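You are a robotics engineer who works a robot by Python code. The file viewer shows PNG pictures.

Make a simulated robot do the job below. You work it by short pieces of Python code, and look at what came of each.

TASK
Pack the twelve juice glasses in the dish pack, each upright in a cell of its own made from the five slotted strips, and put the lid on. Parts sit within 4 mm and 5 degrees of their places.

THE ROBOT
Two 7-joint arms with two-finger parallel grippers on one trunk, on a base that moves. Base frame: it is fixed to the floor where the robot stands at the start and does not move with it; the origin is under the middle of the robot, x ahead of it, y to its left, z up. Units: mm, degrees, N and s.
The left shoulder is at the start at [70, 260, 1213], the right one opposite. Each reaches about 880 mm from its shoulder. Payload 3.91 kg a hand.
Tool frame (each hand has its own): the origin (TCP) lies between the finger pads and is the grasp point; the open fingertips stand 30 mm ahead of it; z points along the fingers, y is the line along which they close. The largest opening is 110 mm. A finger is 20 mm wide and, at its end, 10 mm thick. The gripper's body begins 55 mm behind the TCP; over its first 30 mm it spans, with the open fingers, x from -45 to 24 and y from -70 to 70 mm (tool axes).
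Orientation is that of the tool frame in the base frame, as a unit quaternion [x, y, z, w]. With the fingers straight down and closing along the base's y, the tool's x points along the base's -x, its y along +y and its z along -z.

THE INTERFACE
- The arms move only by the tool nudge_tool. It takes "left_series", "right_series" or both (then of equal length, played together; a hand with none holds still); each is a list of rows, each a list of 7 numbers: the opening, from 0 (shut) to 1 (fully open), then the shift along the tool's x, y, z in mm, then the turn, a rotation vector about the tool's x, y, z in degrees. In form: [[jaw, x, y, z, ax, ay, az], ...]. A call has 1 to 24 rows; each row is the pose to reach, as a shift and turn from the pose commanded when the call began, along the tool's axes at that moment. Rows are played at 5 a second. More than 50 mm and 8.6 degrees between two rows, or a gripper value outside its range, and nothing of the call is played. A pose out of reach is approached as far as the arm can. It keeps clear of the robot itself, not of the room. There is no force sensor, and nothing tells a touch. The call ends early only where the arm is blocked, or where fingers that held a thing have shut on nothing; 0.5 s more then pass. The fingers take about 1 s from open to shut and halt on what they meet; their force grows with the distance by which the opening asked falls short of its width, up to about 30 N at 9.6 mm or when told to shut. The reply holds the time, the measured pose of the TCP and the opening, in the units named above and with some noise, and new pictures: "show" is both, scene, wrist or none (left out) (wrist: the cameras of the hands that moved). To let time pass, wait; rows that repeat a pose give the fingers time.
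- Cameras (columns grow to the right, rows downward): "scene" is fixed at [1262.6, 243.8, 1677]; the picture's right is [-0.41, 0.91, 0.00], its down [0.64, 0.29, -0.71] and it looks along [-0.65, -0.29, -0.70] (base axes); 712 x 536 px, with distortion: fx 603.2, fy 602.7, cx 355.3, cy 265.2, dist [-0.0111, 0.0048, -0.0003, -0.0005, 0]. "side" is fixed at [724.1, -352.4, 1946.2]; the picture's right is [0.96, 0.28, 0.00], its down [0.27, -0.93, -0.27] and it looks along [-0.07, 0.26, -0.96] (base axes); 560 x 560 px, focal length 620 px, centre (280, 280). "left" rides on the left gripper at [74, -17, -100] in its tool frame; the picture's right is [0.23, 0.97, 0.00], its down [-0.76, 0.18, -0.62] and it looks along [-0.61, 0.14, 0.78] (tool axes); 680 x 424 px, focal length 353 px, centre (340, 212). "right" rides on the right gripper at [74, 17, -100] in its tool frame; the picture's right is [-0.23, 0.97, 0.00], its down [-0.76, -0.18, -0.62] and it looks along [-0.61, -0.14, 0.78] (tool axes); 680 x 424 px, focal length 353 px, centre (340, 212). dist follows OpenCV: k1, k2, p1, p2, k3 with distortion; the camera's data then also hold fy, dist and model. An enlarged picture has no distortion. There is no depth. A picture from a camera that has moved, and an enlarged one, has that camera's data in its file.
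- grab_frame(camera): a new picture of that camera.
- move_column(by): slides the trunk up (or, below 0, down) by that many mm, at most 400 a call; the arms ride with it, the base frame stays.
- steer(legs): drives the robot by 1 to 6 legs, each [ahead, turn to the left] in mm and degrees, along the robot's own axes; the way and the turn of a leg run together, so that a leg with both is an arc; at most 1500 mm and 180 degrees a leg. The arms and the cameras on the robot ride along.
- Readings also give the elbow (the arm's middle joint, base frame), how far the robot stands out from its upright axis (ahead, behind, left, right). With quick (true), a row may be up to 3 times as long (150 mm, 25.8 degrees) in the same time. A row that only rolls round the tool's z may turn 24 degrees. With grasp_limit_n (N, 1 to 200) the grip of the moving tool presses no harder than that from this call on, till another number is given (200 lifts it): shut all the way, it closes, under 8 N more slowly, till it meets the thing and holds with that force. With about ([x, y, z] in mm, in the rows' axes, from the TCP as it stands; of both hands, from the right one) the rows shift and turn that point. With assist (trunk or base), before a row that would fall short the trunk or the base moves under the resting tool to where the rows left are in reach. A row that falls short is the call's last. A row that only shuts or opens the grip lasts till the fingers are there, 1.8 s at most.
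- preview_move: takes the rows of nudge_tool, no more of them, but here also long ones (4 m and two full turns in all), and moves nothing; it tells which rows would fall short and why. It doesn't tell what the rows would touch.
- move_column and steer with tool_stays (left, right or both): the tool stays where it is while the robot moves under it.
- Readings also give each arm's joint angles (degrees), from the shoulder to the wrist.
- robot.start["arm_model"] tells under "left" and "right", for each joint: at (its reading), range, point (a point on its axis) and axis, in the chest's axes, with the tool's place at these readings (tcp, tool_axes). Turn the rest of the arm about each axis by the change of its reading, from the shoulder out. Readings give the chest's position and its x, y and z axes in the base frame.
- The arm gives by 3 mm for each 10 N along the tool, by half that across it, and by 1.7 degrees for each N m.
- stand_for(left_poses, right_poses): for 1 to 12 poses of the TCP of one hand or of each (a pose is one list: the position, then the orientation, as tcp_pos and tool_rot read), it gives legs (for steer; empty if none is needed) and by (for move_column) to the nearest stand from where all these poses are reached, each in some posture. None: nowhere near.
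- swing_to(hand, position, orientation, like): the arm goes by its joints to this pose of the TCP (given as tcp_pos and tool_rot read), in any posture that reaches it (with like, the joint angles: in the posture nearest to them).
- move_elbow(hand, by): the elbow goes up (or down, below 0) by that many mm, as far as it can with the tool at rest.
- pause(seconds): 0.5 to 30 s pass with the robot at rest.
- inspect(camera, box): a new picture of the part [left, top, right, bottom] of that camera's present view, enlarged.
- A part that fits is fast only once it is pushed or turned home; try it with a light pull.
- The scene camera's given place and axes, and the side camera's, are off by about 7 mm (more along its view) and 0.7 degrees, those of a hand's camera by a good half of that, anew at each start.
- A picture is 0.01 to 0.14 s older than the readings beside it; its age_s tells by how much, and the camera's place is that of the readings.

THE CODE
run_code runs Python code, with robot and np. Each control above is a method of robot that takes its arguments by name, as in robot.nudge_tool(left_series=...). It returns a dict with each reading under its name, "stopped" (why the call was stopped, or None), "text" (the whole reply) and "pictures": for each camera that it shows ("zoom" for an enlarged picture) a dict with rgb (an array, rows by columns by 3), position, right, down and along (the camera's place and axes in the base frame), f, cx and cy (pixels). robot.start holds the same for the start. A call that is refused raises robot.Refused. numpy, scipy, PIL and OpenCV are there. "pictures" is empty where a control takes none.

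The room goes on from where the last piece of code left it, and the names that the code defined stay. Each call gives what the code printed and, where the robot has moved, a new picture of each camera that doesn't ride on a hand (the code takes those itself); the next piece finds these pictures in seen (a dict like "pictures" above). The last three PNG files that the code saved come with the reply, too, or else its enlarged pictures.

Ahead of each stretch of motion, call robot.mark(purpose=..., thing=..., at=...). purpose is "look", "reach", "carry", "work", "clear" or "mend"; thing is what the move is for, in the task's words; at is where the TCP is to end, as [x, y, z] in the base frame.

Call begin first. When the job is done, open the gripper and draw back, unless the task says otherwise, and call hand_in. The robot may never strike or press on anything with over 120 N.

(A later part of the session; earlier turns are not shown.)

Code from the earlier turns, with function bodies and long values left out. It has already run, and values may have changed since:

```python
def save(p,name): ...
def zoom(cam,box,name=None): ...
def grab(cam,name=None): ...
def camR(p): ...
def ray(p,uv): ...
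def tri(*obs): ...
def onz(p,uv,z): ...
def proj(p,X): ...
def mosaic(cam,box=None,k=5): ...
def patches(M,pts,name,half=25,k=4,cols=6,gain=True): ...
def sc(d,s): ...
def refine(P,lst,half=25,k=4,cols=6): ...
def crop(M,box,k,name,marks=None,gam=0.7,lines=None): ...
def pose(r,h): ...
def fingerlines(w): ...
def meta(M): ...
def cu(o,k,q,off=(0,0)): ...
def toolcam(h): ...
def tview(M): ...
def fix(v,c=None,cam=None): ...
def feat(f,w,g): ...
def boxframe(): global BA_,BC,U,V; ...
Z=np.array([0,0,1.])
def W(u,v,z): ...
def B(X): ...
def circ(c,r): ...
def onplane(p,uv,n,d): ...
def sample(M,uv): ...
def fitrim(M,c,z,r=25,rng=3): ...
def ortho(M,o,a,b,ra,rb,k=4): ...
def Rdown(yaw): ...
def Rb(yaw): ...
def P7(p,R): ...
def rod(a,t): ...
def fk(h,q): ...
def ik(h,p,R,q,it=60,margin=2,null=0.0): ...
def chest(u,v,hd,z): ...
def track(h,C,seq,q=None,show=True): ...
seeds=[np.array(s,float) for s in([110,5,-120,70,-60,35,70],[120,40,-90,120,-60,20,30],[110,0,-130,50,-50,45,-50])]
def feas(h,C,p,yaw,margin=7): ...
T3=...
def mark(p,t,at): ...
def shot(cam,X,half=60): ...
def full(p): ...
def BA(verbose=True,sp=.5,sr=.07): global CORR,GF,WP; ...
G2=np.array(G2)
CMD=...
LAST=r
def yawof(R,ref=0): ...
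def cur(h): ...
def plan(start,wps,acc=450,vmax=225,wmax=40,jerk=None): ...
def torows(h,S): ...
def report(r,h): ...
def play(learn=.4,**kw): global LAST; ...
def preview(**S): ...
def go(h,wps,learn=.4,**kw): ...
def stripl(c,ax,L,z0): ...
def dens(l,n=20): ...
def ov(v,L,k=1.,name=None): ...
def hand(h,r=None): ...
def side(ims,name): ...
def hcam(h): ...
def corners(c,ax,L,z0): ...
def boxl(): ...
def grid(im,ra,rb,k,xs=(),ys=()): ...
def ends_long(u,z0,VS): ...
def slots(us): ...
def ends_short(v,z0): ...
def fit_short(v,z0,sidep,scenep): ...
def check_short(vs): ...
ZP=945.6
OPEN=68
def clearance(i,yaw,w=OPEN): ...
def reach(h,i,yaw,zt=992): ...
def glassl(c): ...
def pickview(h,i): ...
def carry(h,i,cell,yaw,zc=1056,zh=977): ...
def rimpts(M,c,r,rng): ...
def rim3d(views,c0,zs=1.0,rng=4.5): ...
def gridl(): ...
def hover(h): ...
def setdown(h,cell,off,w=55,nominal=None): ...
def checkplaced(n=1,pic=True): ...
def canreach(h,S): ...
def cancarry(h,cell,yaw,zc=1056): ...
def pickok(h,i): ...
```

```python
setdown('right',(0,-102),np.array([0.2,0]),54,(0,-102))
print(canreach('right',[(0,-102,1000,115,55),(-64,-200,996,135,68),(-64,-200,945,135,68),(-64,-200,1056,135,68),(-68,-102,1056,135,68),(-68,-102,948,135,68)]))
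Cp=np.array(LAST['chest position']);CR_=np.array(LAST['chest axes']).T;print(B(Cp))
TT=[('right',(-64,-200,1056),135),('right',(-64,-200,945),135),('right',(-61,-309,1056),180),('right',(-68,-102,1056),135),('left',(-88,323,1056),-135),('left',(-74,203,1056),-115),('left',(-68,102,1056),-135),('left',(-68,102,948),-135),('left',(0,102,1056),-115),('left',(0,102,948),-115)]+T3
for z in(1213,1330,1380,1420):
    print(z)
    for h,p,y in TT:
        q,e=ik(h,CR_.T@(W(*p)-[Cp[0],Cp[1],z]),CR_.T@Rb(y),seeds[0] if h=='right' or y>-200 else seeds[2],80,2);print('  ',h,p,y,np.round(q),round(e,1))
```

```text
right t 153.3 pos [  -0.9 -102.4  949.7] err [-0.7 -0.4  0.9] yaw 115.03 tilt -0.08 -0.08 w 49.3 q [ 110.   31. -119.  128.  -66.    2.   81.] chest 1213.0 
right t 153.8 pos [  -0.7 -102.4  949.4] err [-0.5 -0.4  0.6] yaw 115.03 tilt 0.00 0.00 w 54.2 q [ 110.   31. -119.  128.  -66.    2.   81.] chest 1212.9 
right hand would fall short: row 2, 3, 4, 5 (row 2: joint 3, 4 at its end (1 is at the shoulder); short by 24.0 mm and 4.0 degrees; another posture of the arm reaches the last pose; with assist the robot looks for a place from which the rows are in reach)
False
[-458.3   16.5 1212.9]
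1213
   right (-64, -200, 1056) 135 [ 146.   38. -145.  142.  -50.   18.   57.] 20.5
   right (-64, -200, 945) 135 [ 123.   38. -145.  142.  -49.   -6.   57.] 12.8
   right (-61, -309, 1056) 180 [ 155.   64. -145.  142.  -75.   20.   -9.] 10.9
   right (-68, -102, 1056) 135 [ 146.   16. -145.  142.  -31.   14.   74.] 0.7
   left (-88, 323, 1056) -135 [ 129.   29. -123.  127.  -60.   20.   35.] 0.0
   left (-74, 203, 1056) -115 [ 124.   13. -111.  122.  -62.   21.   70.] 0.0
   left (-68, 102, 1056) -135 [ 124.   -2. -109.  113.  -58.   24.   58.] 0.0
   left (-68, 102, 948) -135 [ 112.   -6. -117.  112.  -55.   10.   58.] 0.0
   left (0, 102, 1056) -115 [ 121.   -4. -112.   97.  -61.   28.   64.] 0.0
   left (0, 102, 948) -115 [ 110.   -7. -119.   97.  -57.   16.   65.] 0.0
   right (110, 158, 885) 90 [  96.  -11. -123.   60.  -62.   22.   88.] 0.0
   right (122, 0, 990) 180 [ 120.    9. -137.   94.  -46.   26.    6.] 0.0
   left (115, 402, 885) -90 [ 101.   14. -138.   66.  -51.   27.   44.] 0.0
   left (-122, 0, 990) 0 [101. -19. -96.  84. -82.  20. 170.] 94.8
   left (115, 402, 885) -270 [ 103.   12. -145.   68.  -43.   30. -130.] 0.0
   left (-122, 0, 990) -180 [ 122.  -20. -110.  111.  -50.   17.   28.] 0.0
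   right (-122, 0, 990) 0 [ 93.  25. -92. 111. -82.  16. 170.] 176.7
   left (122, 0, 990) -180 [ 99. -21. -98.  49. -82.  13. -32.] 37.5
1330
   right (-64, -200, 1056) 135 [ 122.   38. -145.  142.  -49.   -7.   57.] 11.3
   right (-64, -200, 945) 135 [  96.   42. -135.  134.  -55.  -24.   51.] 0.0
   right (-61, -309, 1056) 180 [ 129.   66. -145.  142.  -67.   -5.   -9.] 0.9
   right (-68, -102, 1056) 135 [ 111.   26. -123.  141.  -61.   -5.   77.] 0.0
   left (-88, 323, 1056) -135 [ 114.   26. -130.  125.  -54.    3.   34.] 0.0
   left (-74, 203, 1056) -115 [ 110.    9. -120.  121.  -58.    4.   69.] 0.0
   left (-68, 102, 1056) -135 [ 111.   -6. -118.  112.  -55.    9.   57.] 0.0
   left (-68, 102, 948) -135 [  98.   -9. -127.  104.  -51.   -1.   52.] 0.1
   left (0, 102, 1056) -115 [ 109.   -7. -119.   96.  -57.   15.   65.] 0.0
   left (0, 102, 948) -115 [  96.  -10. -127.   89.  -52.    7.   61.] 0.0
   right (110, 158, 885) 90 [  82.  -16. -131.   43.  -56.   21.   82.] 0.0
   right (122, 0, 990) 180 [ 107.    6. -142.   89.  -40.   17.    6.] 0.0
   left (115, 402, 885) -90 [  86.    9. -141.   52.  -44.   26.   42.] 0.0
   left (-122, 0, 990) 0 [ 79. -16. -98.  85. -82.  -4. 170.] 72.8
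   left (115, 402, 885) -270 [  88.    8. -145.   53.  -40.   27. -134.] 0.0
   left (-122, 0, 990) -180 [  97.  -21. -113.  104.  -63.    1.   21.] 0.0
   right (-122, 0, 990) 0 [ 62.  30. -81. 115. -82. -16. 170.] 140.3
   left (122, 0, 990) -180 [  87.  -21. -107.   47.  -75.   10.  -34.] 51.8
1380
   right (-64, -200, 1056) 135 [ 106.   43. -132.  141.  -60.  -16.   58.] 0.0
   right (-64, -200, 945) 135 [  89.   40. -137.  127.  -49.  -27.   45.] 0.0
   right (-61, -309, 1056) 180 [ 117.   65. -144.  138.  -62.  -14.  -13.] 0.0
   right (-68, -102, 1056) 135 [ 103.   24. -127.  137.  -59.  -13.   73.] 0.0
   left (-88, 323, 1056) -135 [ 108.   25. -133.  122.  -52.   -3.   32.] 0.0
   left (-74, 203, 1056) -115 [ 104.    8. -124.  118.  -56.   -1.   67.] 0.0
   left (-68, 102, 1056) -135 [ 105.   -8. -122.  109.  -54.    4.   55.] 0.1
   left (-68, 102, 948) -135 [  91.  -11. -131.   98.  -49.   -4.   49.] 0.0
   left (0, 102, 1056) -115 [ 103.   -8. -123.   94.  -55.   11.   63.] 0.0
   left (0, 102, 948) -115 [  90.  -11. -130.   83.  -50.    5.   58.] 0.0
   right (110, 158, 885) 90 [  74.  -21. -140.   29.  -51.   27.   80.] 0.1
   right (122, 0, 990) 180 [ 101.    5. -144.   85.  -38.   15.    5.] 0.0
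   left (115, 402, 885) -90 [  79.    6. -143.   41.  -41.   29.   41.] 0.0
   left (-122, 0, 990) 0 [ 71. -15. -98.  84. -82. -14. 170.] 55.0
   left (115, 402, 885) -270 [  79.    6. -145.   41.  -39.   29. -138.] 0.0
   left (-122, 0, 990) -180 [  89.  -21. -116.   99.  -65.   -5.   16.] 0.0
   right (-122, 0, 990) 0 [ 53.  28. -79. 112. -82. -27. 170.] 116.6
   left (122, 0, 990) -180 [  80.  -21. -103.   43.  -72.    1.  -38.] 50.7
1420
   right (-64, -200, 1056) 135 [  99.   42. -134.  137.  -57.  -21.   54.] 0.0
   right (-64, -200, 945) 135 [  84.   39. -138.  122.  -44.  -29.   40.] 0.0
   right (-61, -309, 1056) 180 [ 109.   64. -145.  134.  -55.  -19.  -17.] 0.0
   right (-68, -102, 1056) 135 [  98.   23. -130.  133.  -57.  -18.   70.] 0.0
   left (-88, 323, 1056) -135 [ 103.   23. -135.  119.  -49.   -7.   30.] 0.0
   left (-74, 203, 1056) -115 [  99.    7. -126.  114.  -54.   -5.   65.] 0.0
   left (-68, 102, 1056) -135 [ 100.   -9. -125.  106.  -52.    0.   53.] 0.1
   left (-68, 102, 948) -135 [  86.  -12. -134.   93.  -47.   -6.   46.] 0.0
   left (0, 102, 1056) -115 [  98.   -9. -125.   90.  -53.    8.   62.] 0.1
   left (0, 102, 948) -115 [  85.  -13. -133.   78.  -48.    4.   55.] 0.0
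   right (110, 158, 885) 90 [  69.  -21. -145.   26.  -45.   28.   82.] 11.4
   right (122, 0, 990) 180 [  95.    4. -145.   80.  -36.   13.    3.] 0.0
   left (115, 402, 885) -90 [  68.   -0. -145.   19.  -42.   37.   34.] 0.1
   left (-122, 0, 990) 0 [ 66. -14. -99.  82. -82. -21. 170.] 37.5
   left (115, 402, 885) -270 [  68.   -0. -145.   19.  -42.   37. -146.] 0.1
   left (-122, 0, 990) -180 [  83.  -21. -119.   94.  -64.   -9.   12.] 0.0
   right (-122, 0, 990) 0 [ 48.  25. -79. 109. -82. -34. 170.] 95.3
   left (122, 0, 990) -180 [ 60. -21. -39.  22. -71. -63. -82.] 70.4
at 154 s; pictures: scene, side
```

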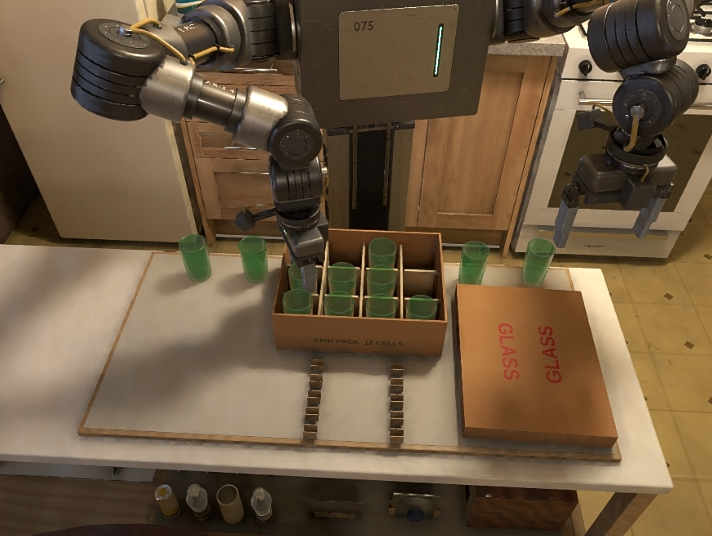

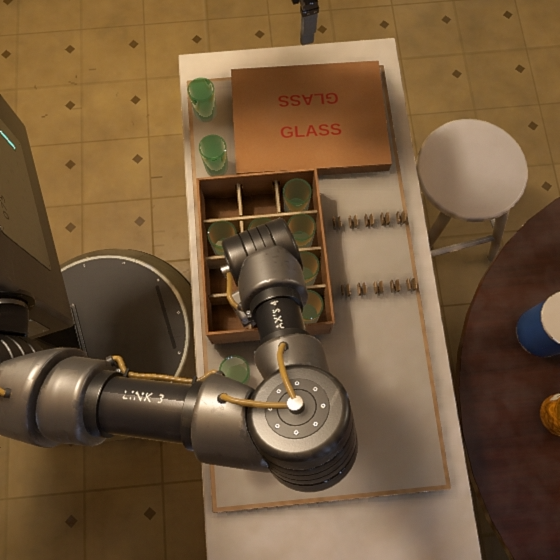

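```python
def column(by):
    global LAST
    r=robot.move_column(by=by);LAST=r
    for h in CMD:
        CMD[h][0]=CMD[h][0]+Z*by;report(r,h);CMD[h][0]=CMD[h][0]+.4*(pose(r,h)[0]-CMD[h][0])
    return r
mark('reach','juice glass',W(*G2[1,:2],ZP))
r=column(185)
g=G2[1]
assert canreach('right',[(g[0],g[1],1000,135,68),(g[0],g[1],945,135,68),(g[0],g[1],1056,135,68),(-68,-102,1056,135,68),(-68,-102,948,135,68),(-68,-102,1000,135,68),(-61,-309,1000,180,68),(-61,-309,945,180,68),(-61,-309,1056,180,68),(-68,-34,1056,180,68)])
r=go('right',[(g[0],g[1],1005,135,OPEN,25),(g[0],g[1],ZP,135,OPEN,0,80)],learn=.3);checkplaced();pickview('right',1);print(pickok('right',1))
```

```text
right t 156.6 pos [   0.5 -103.1 1133.2] err [ 0.7 -1.1 -0.6] yaw 115.03 tilt -0.08 -0.08 w 54.2 q [ 110.   31. -120.  128.  -65.    2.   81.] chest 1396.6 
left t 156.6 pos [  85.6  333.  1327.2] err [ 1.9 -0.4  0.3] yaw 13.01 tilt -0.01 -0.11 w 110.0 q [ 122.   14. -116.   73.  -84.   34.  144.] chest 1396.6 
right t 158.9 pos [ -64.6 -199.1  944.5] err [-0.5  1.3 -1.1] yaw 134.92 tilt 0.10 -0.06 w 67.3 q [  78.   45. -122.  125.  -59.  -30.   42.] chest 1396.9 
placed (0, -102) [  -0.2 -101.6  937.1] 130 [87, 68]
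glass in tool [ 1.7  0.1 11.4] 118
True
at 159 s; pictures: scene, side, z3.png, z2.png
```

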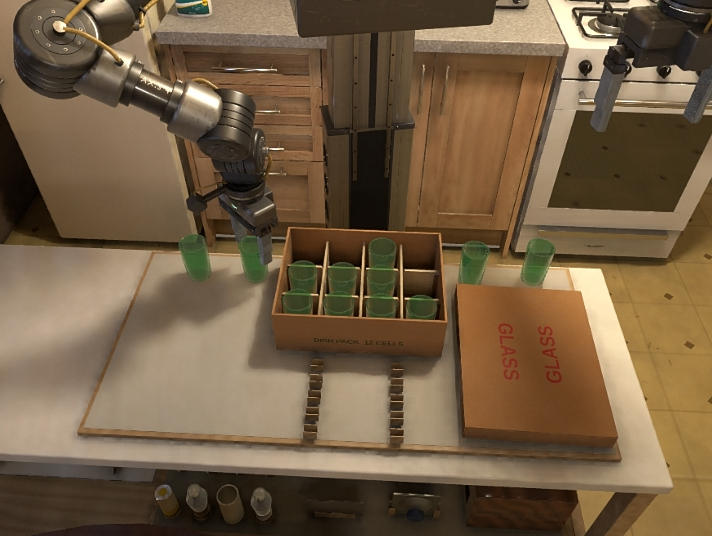

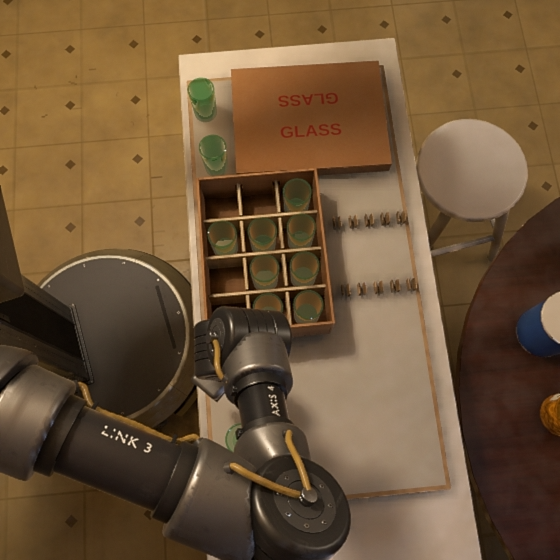

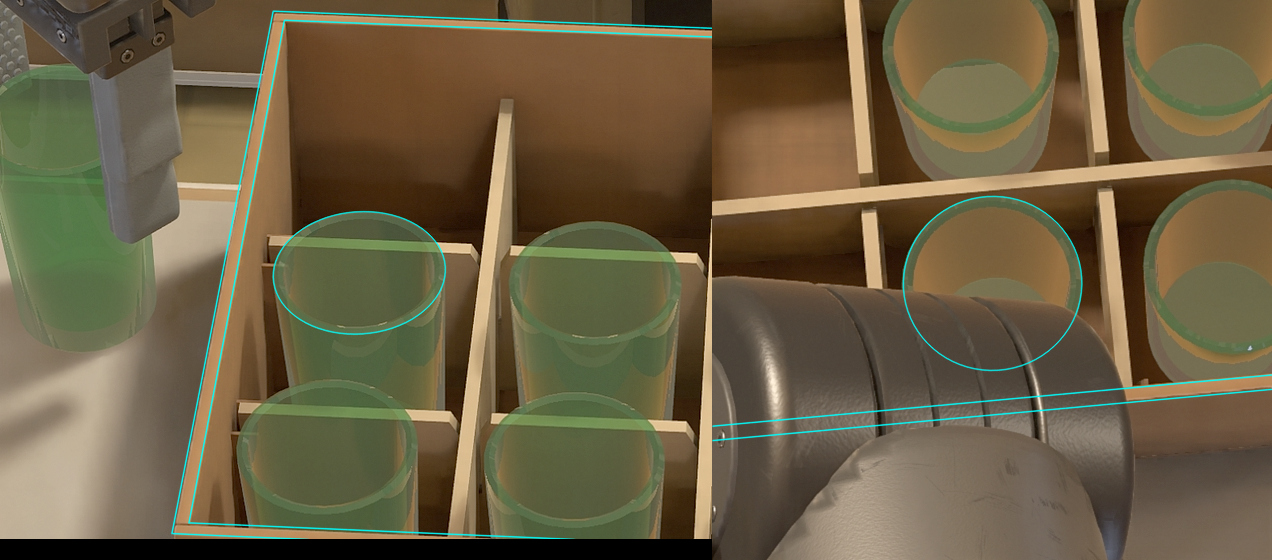

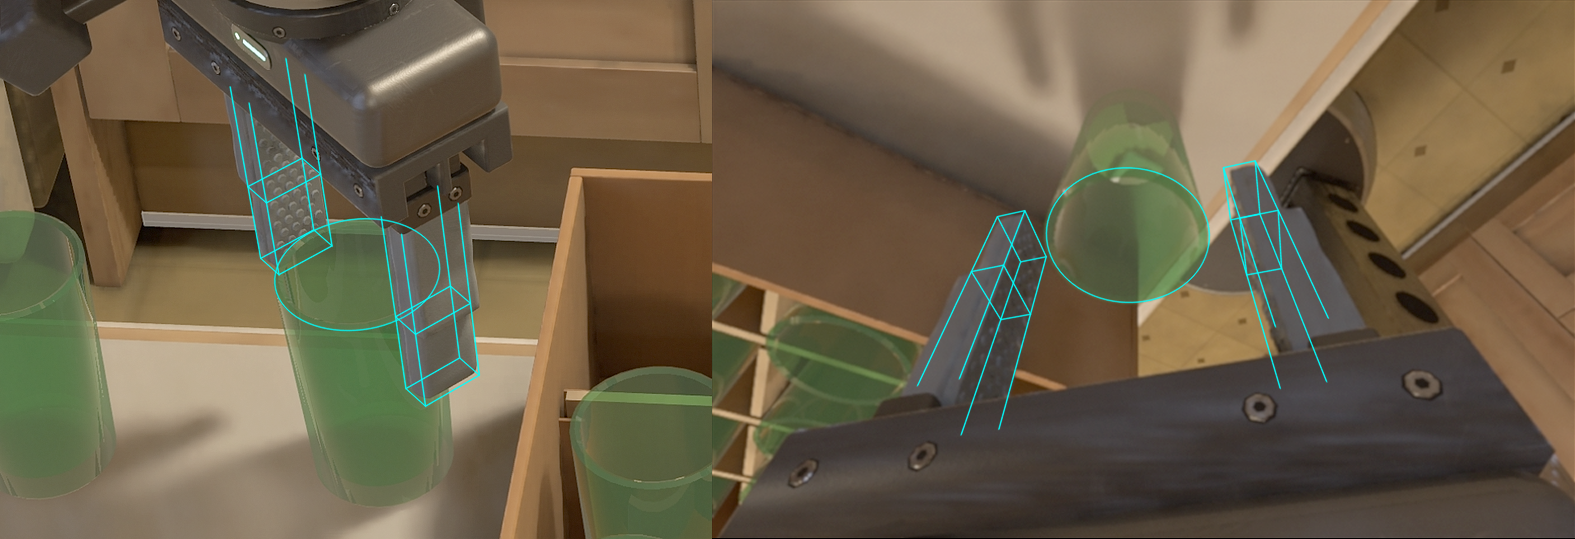

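```python
assert cancarry('right',(-67.3,-101),135)
r=carry('right',1,(-67.3,-101),135);off=hover('right')
```

```text
right t 160.2 pos [ -64.1 -199.6  946.6] err [0.2 0.4 1.3] yaw 134.92 tilt 0.00 0.00 w 49.3 q [  78.   45. -122.  125.  -59.  -30.   42.] chest 1396.9 
right t 163.3 pos [ -67.  -102.5  975.6] err [ 0.3 -1.5 -1.4] yaw 134.92 tilt 0.00 0.00 w 49.3 q [  82.   28. -119.  126.  -66.  -24.   63.] chest 1397.0 
rim fixed cams [ -66.5 -102.5  963.8] off [ 0.8 -1.3 -0.1] 62 [50, 25] | hand cam off [ 0.3 -1.4  1.1] in tool [ 0.1 -0.  10.6] 102
at 163 s; pictures: scene, side, z1.png
```

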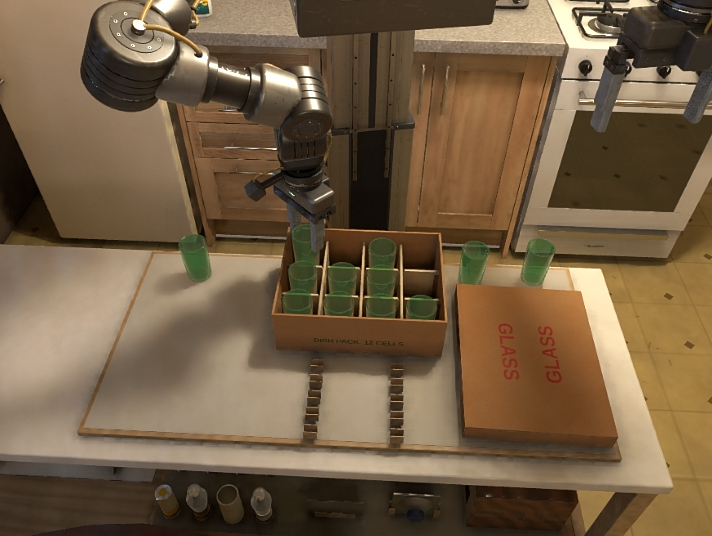

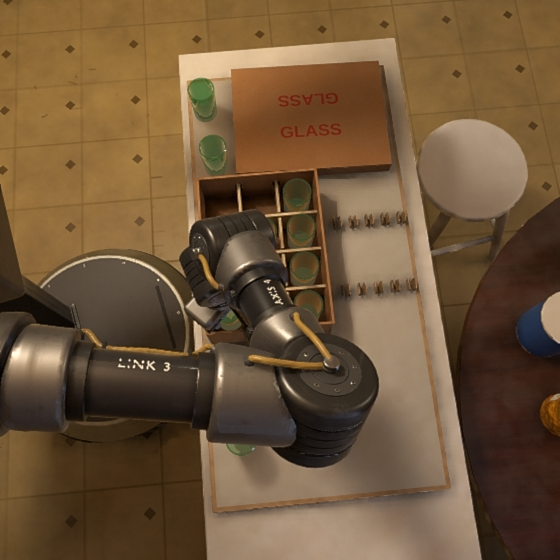

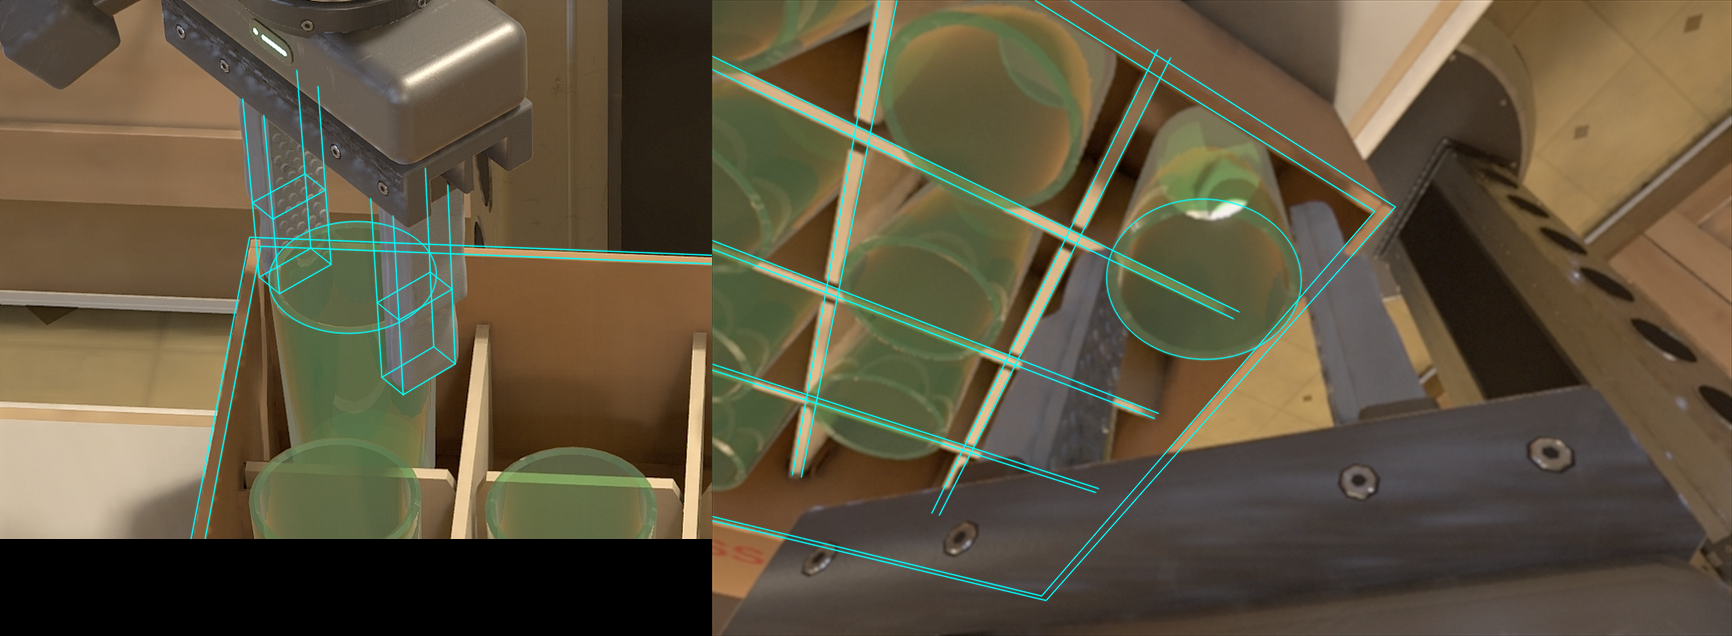

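```python
setdown('right',(-67.5,-101.4),np.array([0.2,-.6]),53.5,(-68,-102))
r=reach('right',0,165);checkplaced()
assert pickok('right',0) and cancarry('right',(-68.2,-33.7),180)
r=carry('right',0,(-68.2,-33.7),180);off=hover('right')
```

```text
right t 164.8 pos [ -67.1 -100.2  949.3] err [0.6 0.6 0.5] yaw 134.92 tilt 0.06 0.10 w 49.3 q [  79.   27. -121.  122.  -63.  -27.   59.] chest 1399.0 
right t 165.3 pos [ -66.9 -100.2  949.1] err [0.8 0.6 0.3] yaw 134.92 tilt 0.06 0.10 w 53.2 q [  79.   27. -121.  122.  -63.  -27.   59.] chest 1398.9 
right t 168.1 pos [ -61.9 -309.5  945.9] err [-0.6 -0.5  0.3] yaw 164.77 tilt -0.18 0.18 w 68.4 q [  78.   65. -123.  122.  -53.  -26.  -12.] chest 1398.5 
placed (-68, -102) [ -66.9 -101.2  936.8] 169 [86, 115]
glass in tool [-0.6 -0.7 13.3] 107
right t 169.9 pos [ -62.  -309.7  947.4] err [-0.6 -0.6  1.8] yaw 164.77 tilt 0.07 0.22 w 47.2 q [  78.   66. -123.  122.  -53.  -26.  -12.] chest 1398.5 
right t 173.8 pos [-68.4 -33.5 976.4] err [-0.2  0.2 -0.6] yaw 179.78 tilt -0.09 0.13 w 47.2 q [  83.   16. -118.  119.  -66.  -20.   24.] chest 1398.5 
rim fixed cams [-68.  -32.6 963.7] off [ 0.2  1.1 -0.3] 78 [90, 22] | hand cam off [-1.1 -0.2  1. ] in tool [-1.   0.4 11.5] 104
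at 174 s; pictures: scene, side, z3.png, z1.png
```

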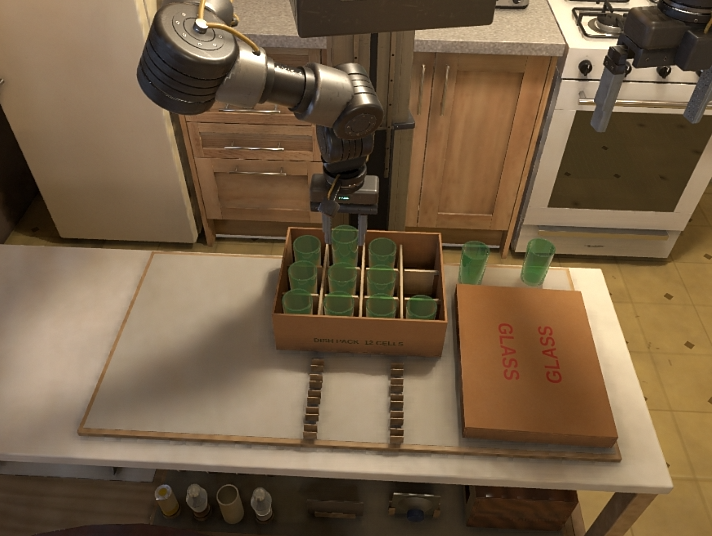

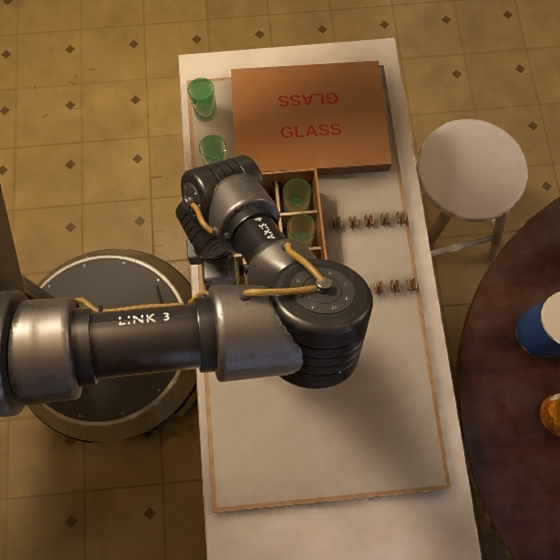

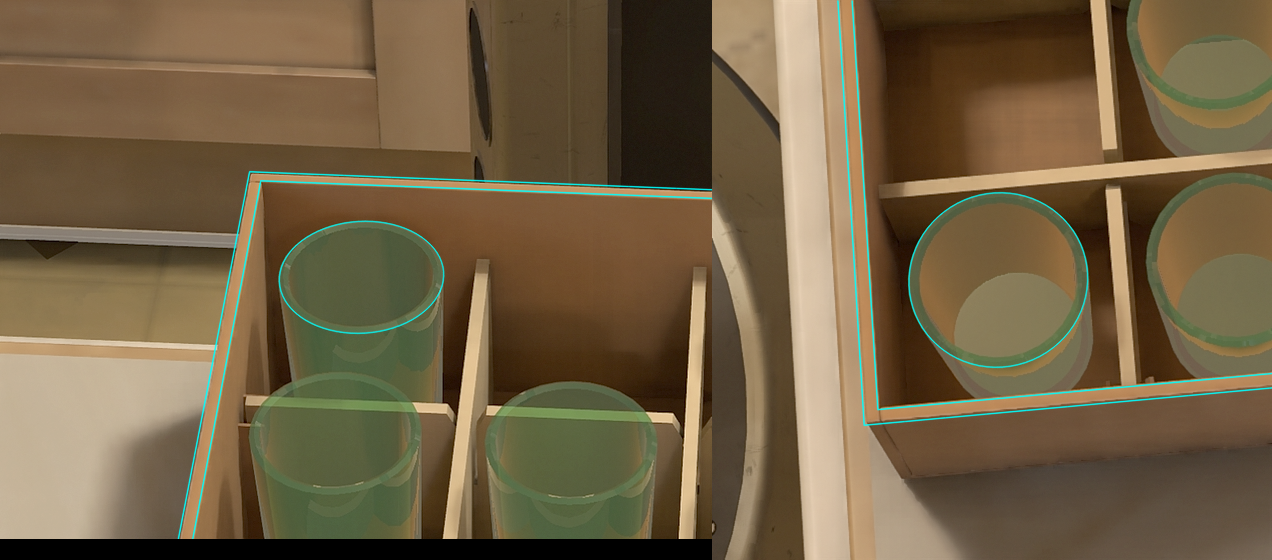

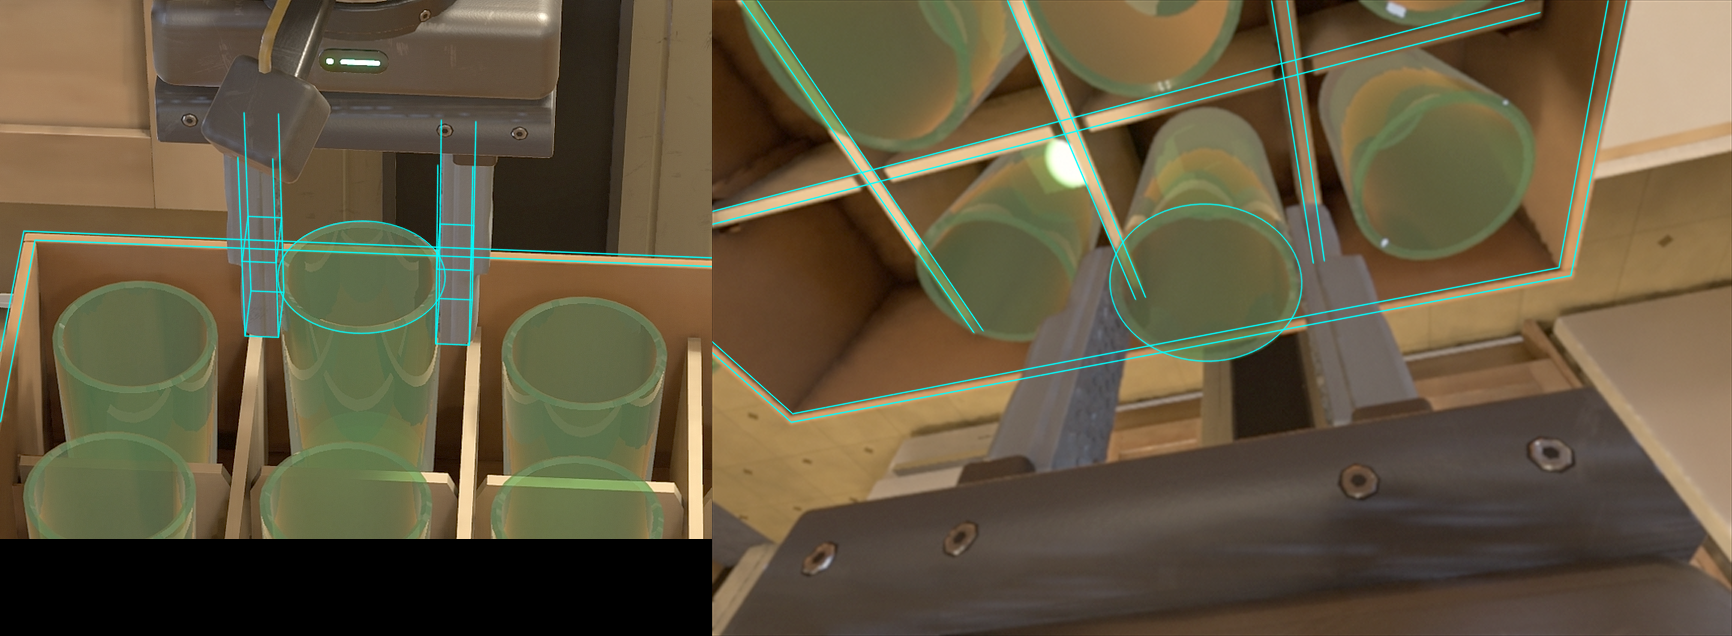

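```python
setdown('right',(-68.2,-33.6),np.array([0,.4]),54,(-68,-34))
c=cur('right');mark('clear','juice glass',W(130,-170,1010))
r=go('right',[(c[0],c[1],1005,c[3],54,25,150),(130,-170,1010,110,14)],learn=.1);checkplaced()
def lidpose(cu_,cv_,ang,z,half,oR=27,oL=15):
    a=np.radians(ang);eu=np.array([np.cos(a),np.sin(a)]);ev=np.array([-np.sin(a),np.cos(a)]);c=np.array([cu_,cv_])
    return np.r_[c+eu*oR-ev*half,z,90+ang,14],np.r_[c+eu*oL+ev*half,z,-270+ang,110]
for z in(1130,1180,1230):
    print(z);q={'right':seeds[0],'left':seeds[2]}
    for st in[(112,280,-1.4,893),(112,280,-1.4,1000),(75,187,30,1000),(37,93,60,1000),(0,0,90,1000),(0,0,90,957)]:
        out=[]
        for h,s in zip(('right','left'),lidpose(*st,122)):
            q[h],e=ik(h,CR_.T@(W(*s[:3])-[Cp[0],Cp[1],z]),CR_.T@Rb(s[3]),q[h],80,4);out+=[np.round(q[h]),round(e,1)]
        print('  ',st,*out)
```

```text
right t 175.1 pos [-67.2 -32.7 949.8] err [1.  1.3 1. ] yaw 179.78 tilt -0.23 0.04 w 47.2 q [  80.   16. -119.  115.  -64.  -22.   20.] chest 1398.6 
right t 175.9 pos [-67.5 -31.4 948.5] err [ 0.7  2.6 -0.3] yaw 179.89 tilt -0.16 -0.20 w 54.0 q [  79.   16. -119.  115.  -64.  -22.   20.] chest 1398.4 
right t 179.2 pos [ 129.1 -168.  1010.5] err [-0.9  2.   0.5] yaw 109.89 tilt -0.32 0.17 w 14.2 q [  88.   38. -113.   91.  -66.   -2.   46.] chest 1399.8 
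placed (-68, -34) [-68.1 -32.6 936.5] 174 [96, 115]
1130
   (112, 280, -1.4, 893) [ 105.  -12. -124.   55.  -67.   33.   84.] 0.0 [ 111.   11. -143.   66.  -51.   38. -136.] 0.1
   (112, 280, -1.4, 1000) [ 116.  -14. -125.   52.  -73.   45.   79.] 0.0 [ 120.    9. -143.   63.  -60.   48. -142.] 0.0
   (75, 187, 30, 1000) [ 120.   -5. -130.   64.  -64.   44.   52.] 0.0 [ 123.   18. -119.   98.  -69.   29.  -86.] 0.0
   (37, 93, 60, 1000) [ 124.    1. -134.   75.  -55.   43.   28.] 0.0 [ 122.    9. -103.  116.  -69.   25.  -26.] 0.0
   (0, 0, 90, 1000) [ 129.    5. -136.   90.  -48.   39.    6.] 0.0 [122. -12. -92. 111. -69.  25.  24.] 0.0
   (0, 0, 90, 957) [ 125.    5. -137.   91.  -46.   34.    8.] 0.0 [117. -13. -96. 112. -68.  20.  25.] 0.0
1180
   (112, 280, -1.4, 893) [ 100.  -12. -125.   54.  -64.   29.   84.] 0.0 [ 106.   11. -143.   64.  -48.   34. -135.] 0.1
   (112, 280, -1.4, 1000) [ 111.  -12. -123.   54.  -70.   38.   82.] 0.0 [ 116.   10. -143.   65.  -55.   43. -138.] 0.0
   (75, 187, 30, 1000) [ 115.   -4. -129.   66.  -62.   38.   54.] 0.0 [ 119.   18. -122.  100.  -63.   23.  -84.] 0.0
   (37, 93, 60, 1000) [ 119.    1. -134.   77.  -53.   37.   29.] 0.0 [ 117.    8. -108.  117.  -65.   18.  -24.] 0.0
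   (0, 0, 90, 1000) [ 124.    5. -137.   91.  -46.   33.    8.] 0.0 [117. -14. -97. 113. -67.  19.  25.] 0.0
   (0, 0, 90, 957) [ 119.    5. -138.   91.  -45.   28.    8.] 0.0 [ 112.  -15. -102.  112.  -65.   13.   25.] 0.0
1230
   (112, 280, -1.4, 893) [  94.  -14. -127.   50.  -61.   27.   83.] 0.0 [ 100.   10. -143.   61.  -46.   32. -136.] 0.1
   (112, 280, -1.4, 1000) [ 106.  -12. -123.   55.  -68.   33.   83.] 0.0 [ 111.   11. -142.   66.  -52.   38. -137.] 0.0
   (75, 187, 30, 1000) [ 109.   -4. -129.   66.  -59.   33.   55.] 0.0 [ 114.   18. -123.  100.  -61.   18.  -83.] 0.0
   (37, 93, 60, 1000) [ 114.    1. -134.   77.  -51.   32.   30.] 0.0 [ 111.    7. -111.  117.  -64.   11.  -24.] 0.0
   (0, 0, 90, 1000) [ 119.    5. -138.   91.  -44.   28.    8.] 0.0 [ 110.  -15. -101.  112.  -67.   12.   25.] 0.1
   (0, 0, 90, 957) [ 114.    4. -139.   90.  -43.   24.    8.] 0.0 [ 105.  -17. -106.  111.  -66.    7.   24.] 0.0
at 179 s; pictures: scene, side, z3.png
```

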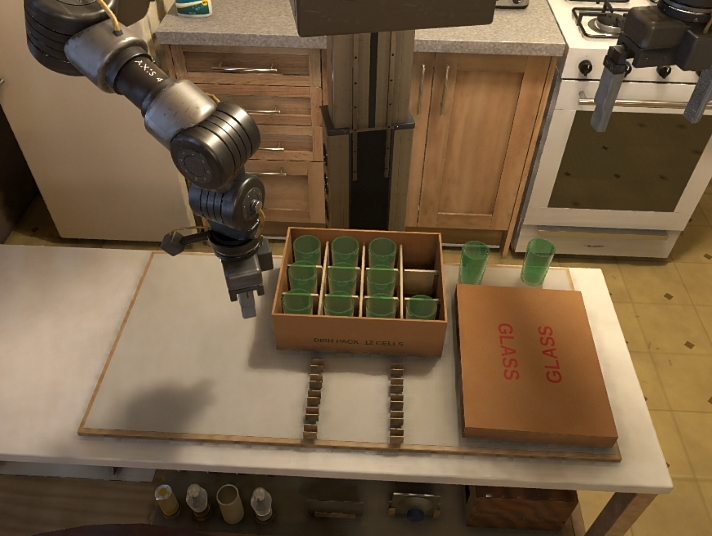

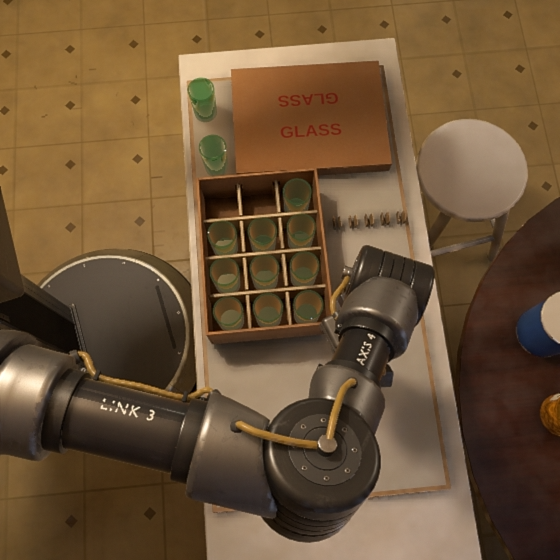

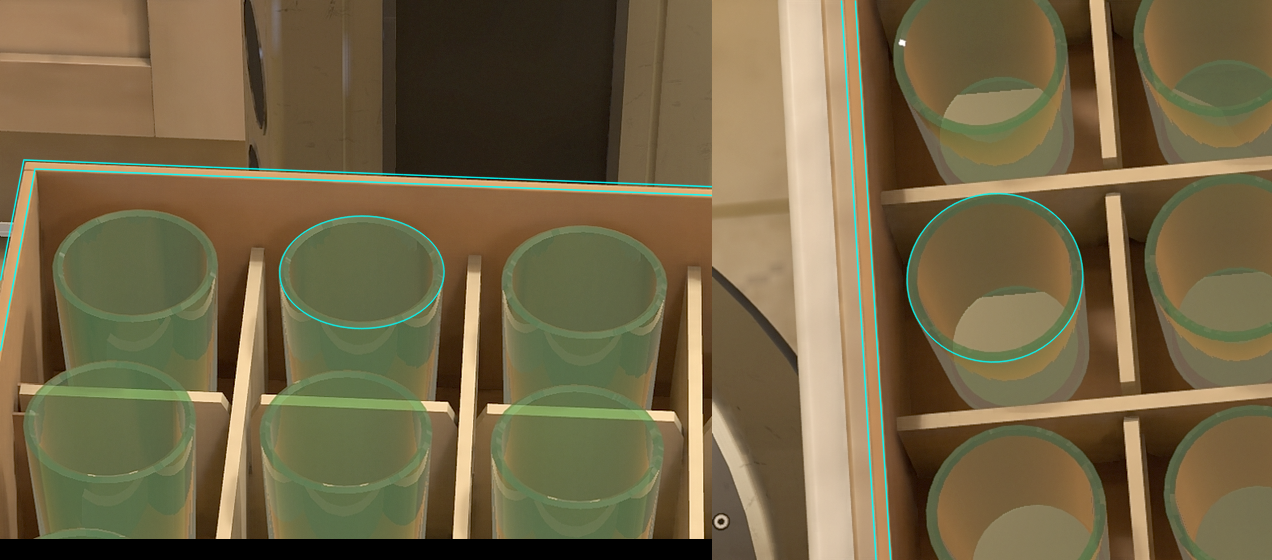

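```python
g=G2[10];mark('reach','juice glass',W(g[0],g[1],ZP))
z_before=LAST['chest position'][2]
r=robot.move_column(by=-210,tool_stays='right');LAST=r
CMD['left'][0]=CMD['left'][0]-Z*210
for h in CMD: report(r,h);CMD[h][0]=CMD[h][0]+.6*(pose(r,h)[0]-CMD[h][0])
assert not r['stopped']
assert canreach('left',[(g[0],g[1],1005,-115,68),(g[0],g[1],945,-115,68),(g[0],g[1],1056,-115,68),(0,102,1056,-115,68),(0,102,948,-115,68)])
r=go('left',[(g[0],g[1],1005,-115,OPEN,25),(g[0],g[1],ZP,-115,OPEN,0,80)],learn=.3);pickview('left',10);print(pickok('left',10))
```

```text
right t 182.8 pos [ 130.8 -168.7 1011.9] err [0.8 1.1 1.9] yaw 109.94 tilt -0.16 0.16 w 14.2 q [ 112.   40. -108.  100.  -84.   16.   51.] chest 1188.7 
left t 182.8 pos [  83.3  333.6 1118.3] err [-1.2  0.4  1.3] yaw 13.01 tilt -0.01 -0.11 w 110.0 q [ 122.   14. -116.   73.  -84.   34.  144.] chest 1188.7 
left t 187.6 pos [-73.2 202.9 943.4] err [ 0.4 -0.  -2.2] yaw -115.03 tilt 0.06 0.15 w 69.2 q [ 117.    8. -123.  122.  -52.    9.   71.] chest 1189.0 
glass in tool [-0.2  0.7 10.7] 120
True
at 188 s; pictures: scene, side, z2.png
```

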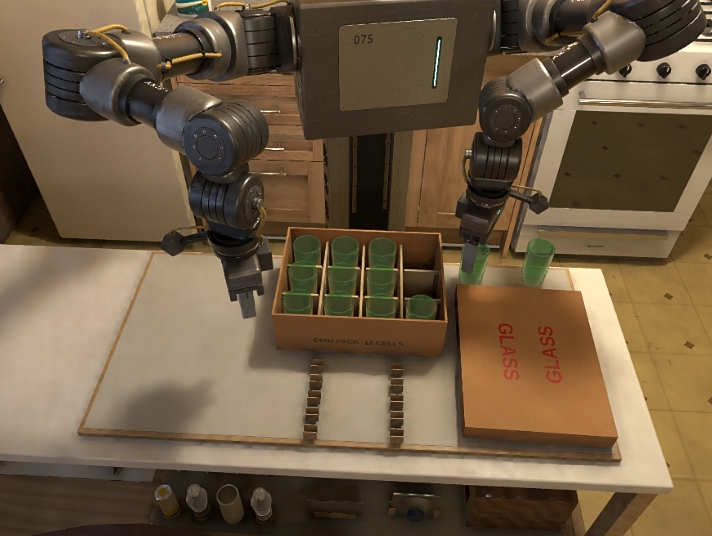

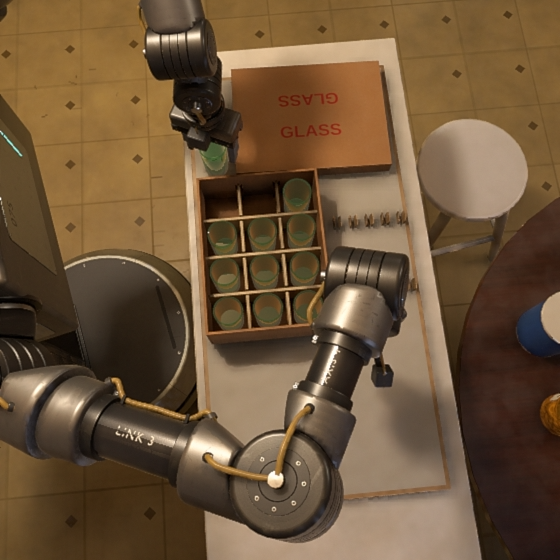

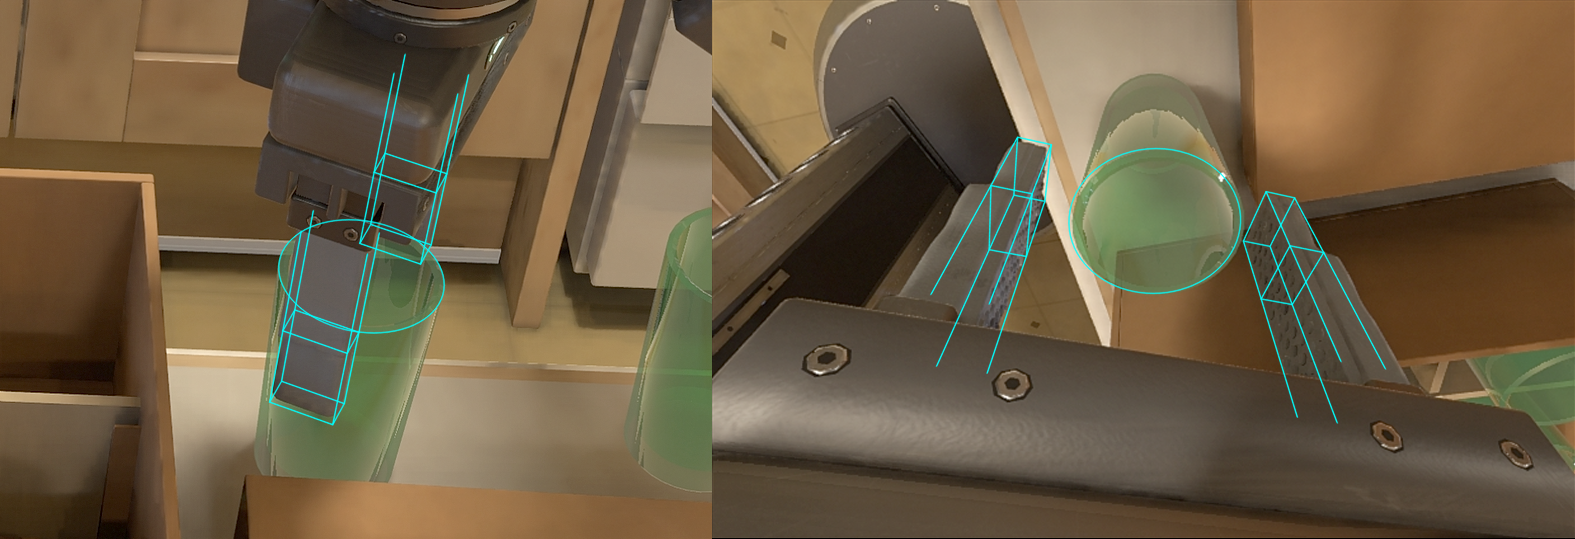

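```python
r=carry('left',10,(0,102.3),-115);off=hover('left')
```

```text
left t 189.2 pos [-74.3 203.6 944.9] err [-0.7  0.6 -0. ] yaw -115.03 tilt 0.06 0.15 w 48.8 q [ 117.    8. -123.  122.  -52.    9.   71.] chest 1189.0 
left t 192.3 pos [  0.4 101.5 977.6] err [ 0.4 -0.8  0.6] yaw -115.03 tilt 0.21 0.08 w 48.8 q [ 119.   -7. -120.   99.  -52.   24.   68.] chest 1187.0 
rim fixed cams [ -0.8 102.  966. ] off [-0.8 -0.2  1.9] 74 [50, 39] | hand cam off [-1.5 -0.2  2.5] in tool [-0.3 -1.9 11.1] 85
at 192 s; pictures: scene, side, z1.png
```

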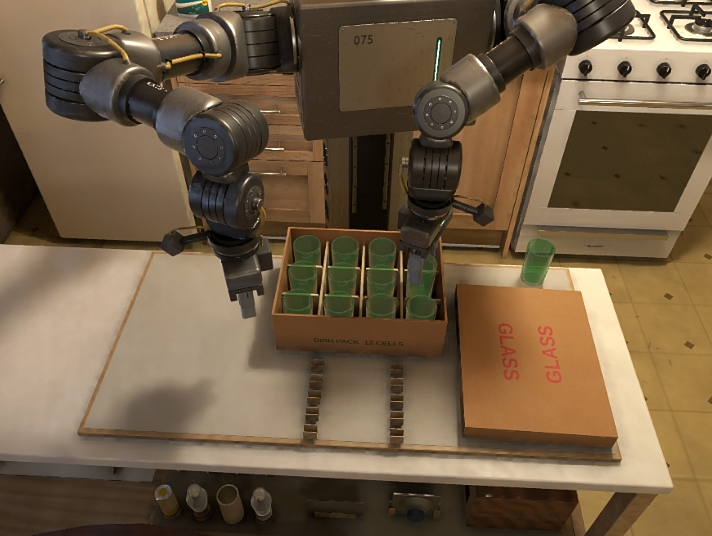

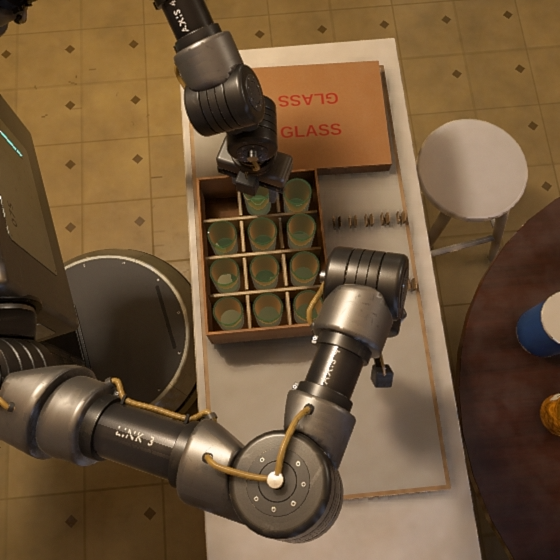

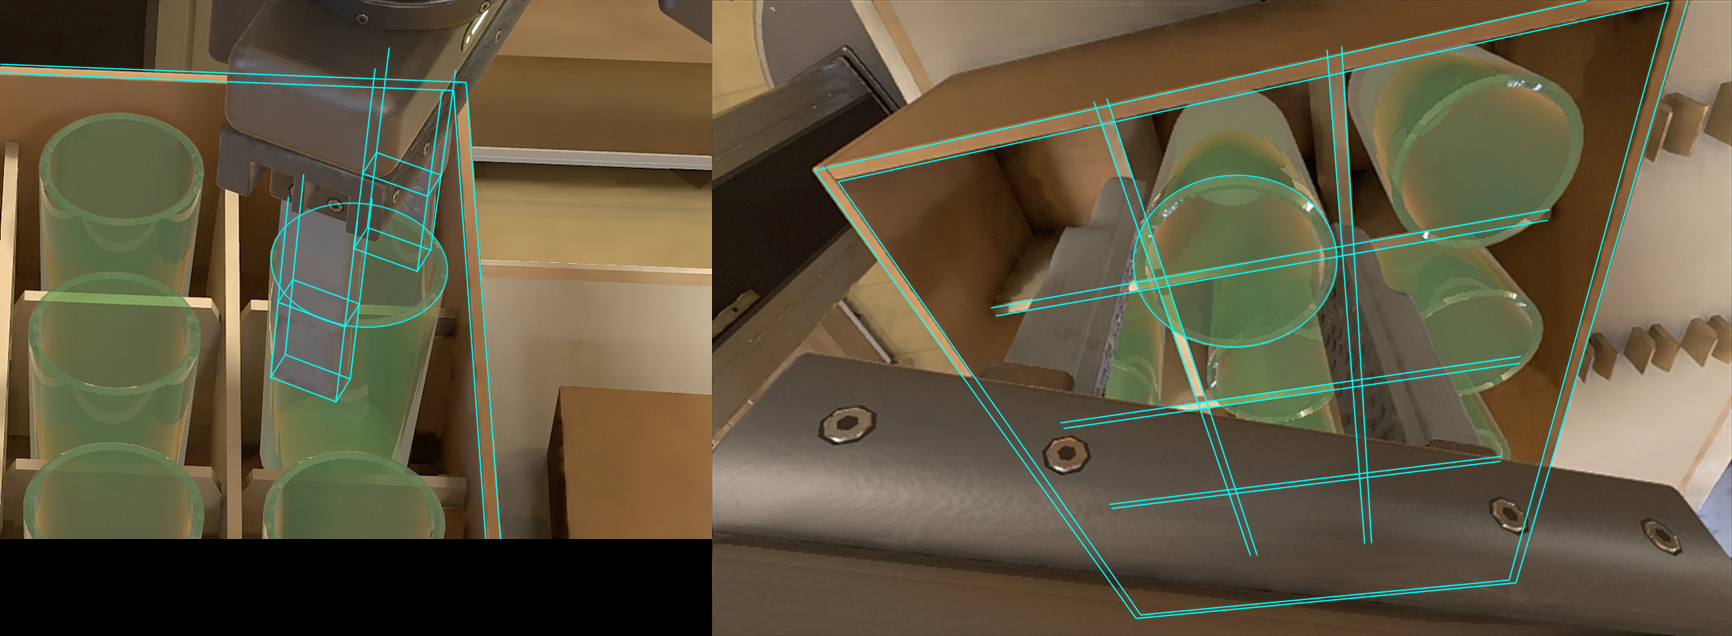

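```python
CMD['left'][0]=CMD['left'][0]+Z*0.5
setdown('left',(0,102.3),np.array([-.3,0]),54,(0,102))
r=reach('left',11,-170);checkplaced()
assert pickok('left',11) and cancarry('left',(-67.4,101.6),-225)
r=carry('left',11,(-67.4,101.6),-225);off=hover('left')
```

```text
left t 193.6 pos [  0.1 101.6 948.6] err [-0.2 -0.7 -0.2] yaw -115.03 tilt 0.11 0.04 w 48.8 q [ 116.   -8. -122.   98.  -51.   21.   68.] chest 1186.9 
left t 194.4 pos [  0.4 101.5 949.2] err [ 0.1 -0.8  0.4] yaw -115.03 tilt 0.06 0.15 w 54.0 q [ 116.   -8. -122.   98.  -52.   21.   68.] chest 1187.0 
left t 197.7 pos [-87.6 322.2 943.3] err [-0.3 -0.3 -2.3] yaw -169.96 tilt -0.02 -0.23 w 67.8 q [ 116.   28. -125.  127.  -59.    6.   -0.] chest 1187.1 
placed (0, 102) [  0.4 101.7 936.9] 159 [86, 114]
glass in tool [-0.2 -0.4  8.7] 114
left t 199.1 pos [-86.2 321.8 944.6] err [ 1.2 -0.7 -0.8] yaw -169.96 tilt -0.03 -0.34 w 49.0 q [ 116.   28. -124.  127.  -59.    6.   -0.] chest 1187.1 
left t 203.0 pos [-68.  101.3 976.6] err [-0.6 -0.3 -0.4] yaw -224.86 tilt -0.25 0.03 w 49.0 q [ 119.   -4. -114.  114.  -54.   17.  -31.] chest 1186.8 
rim fixed cams [-67.4 101.5 965. ] off [ 0.1 -0.1  1. ] 91 [67, 52] | hand cam off [-0.7 -0.2  1.8] in tool [-0.1  0.  10.9] 107
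at 203 s; pictures: scene, side, z3.png, z1.png
```

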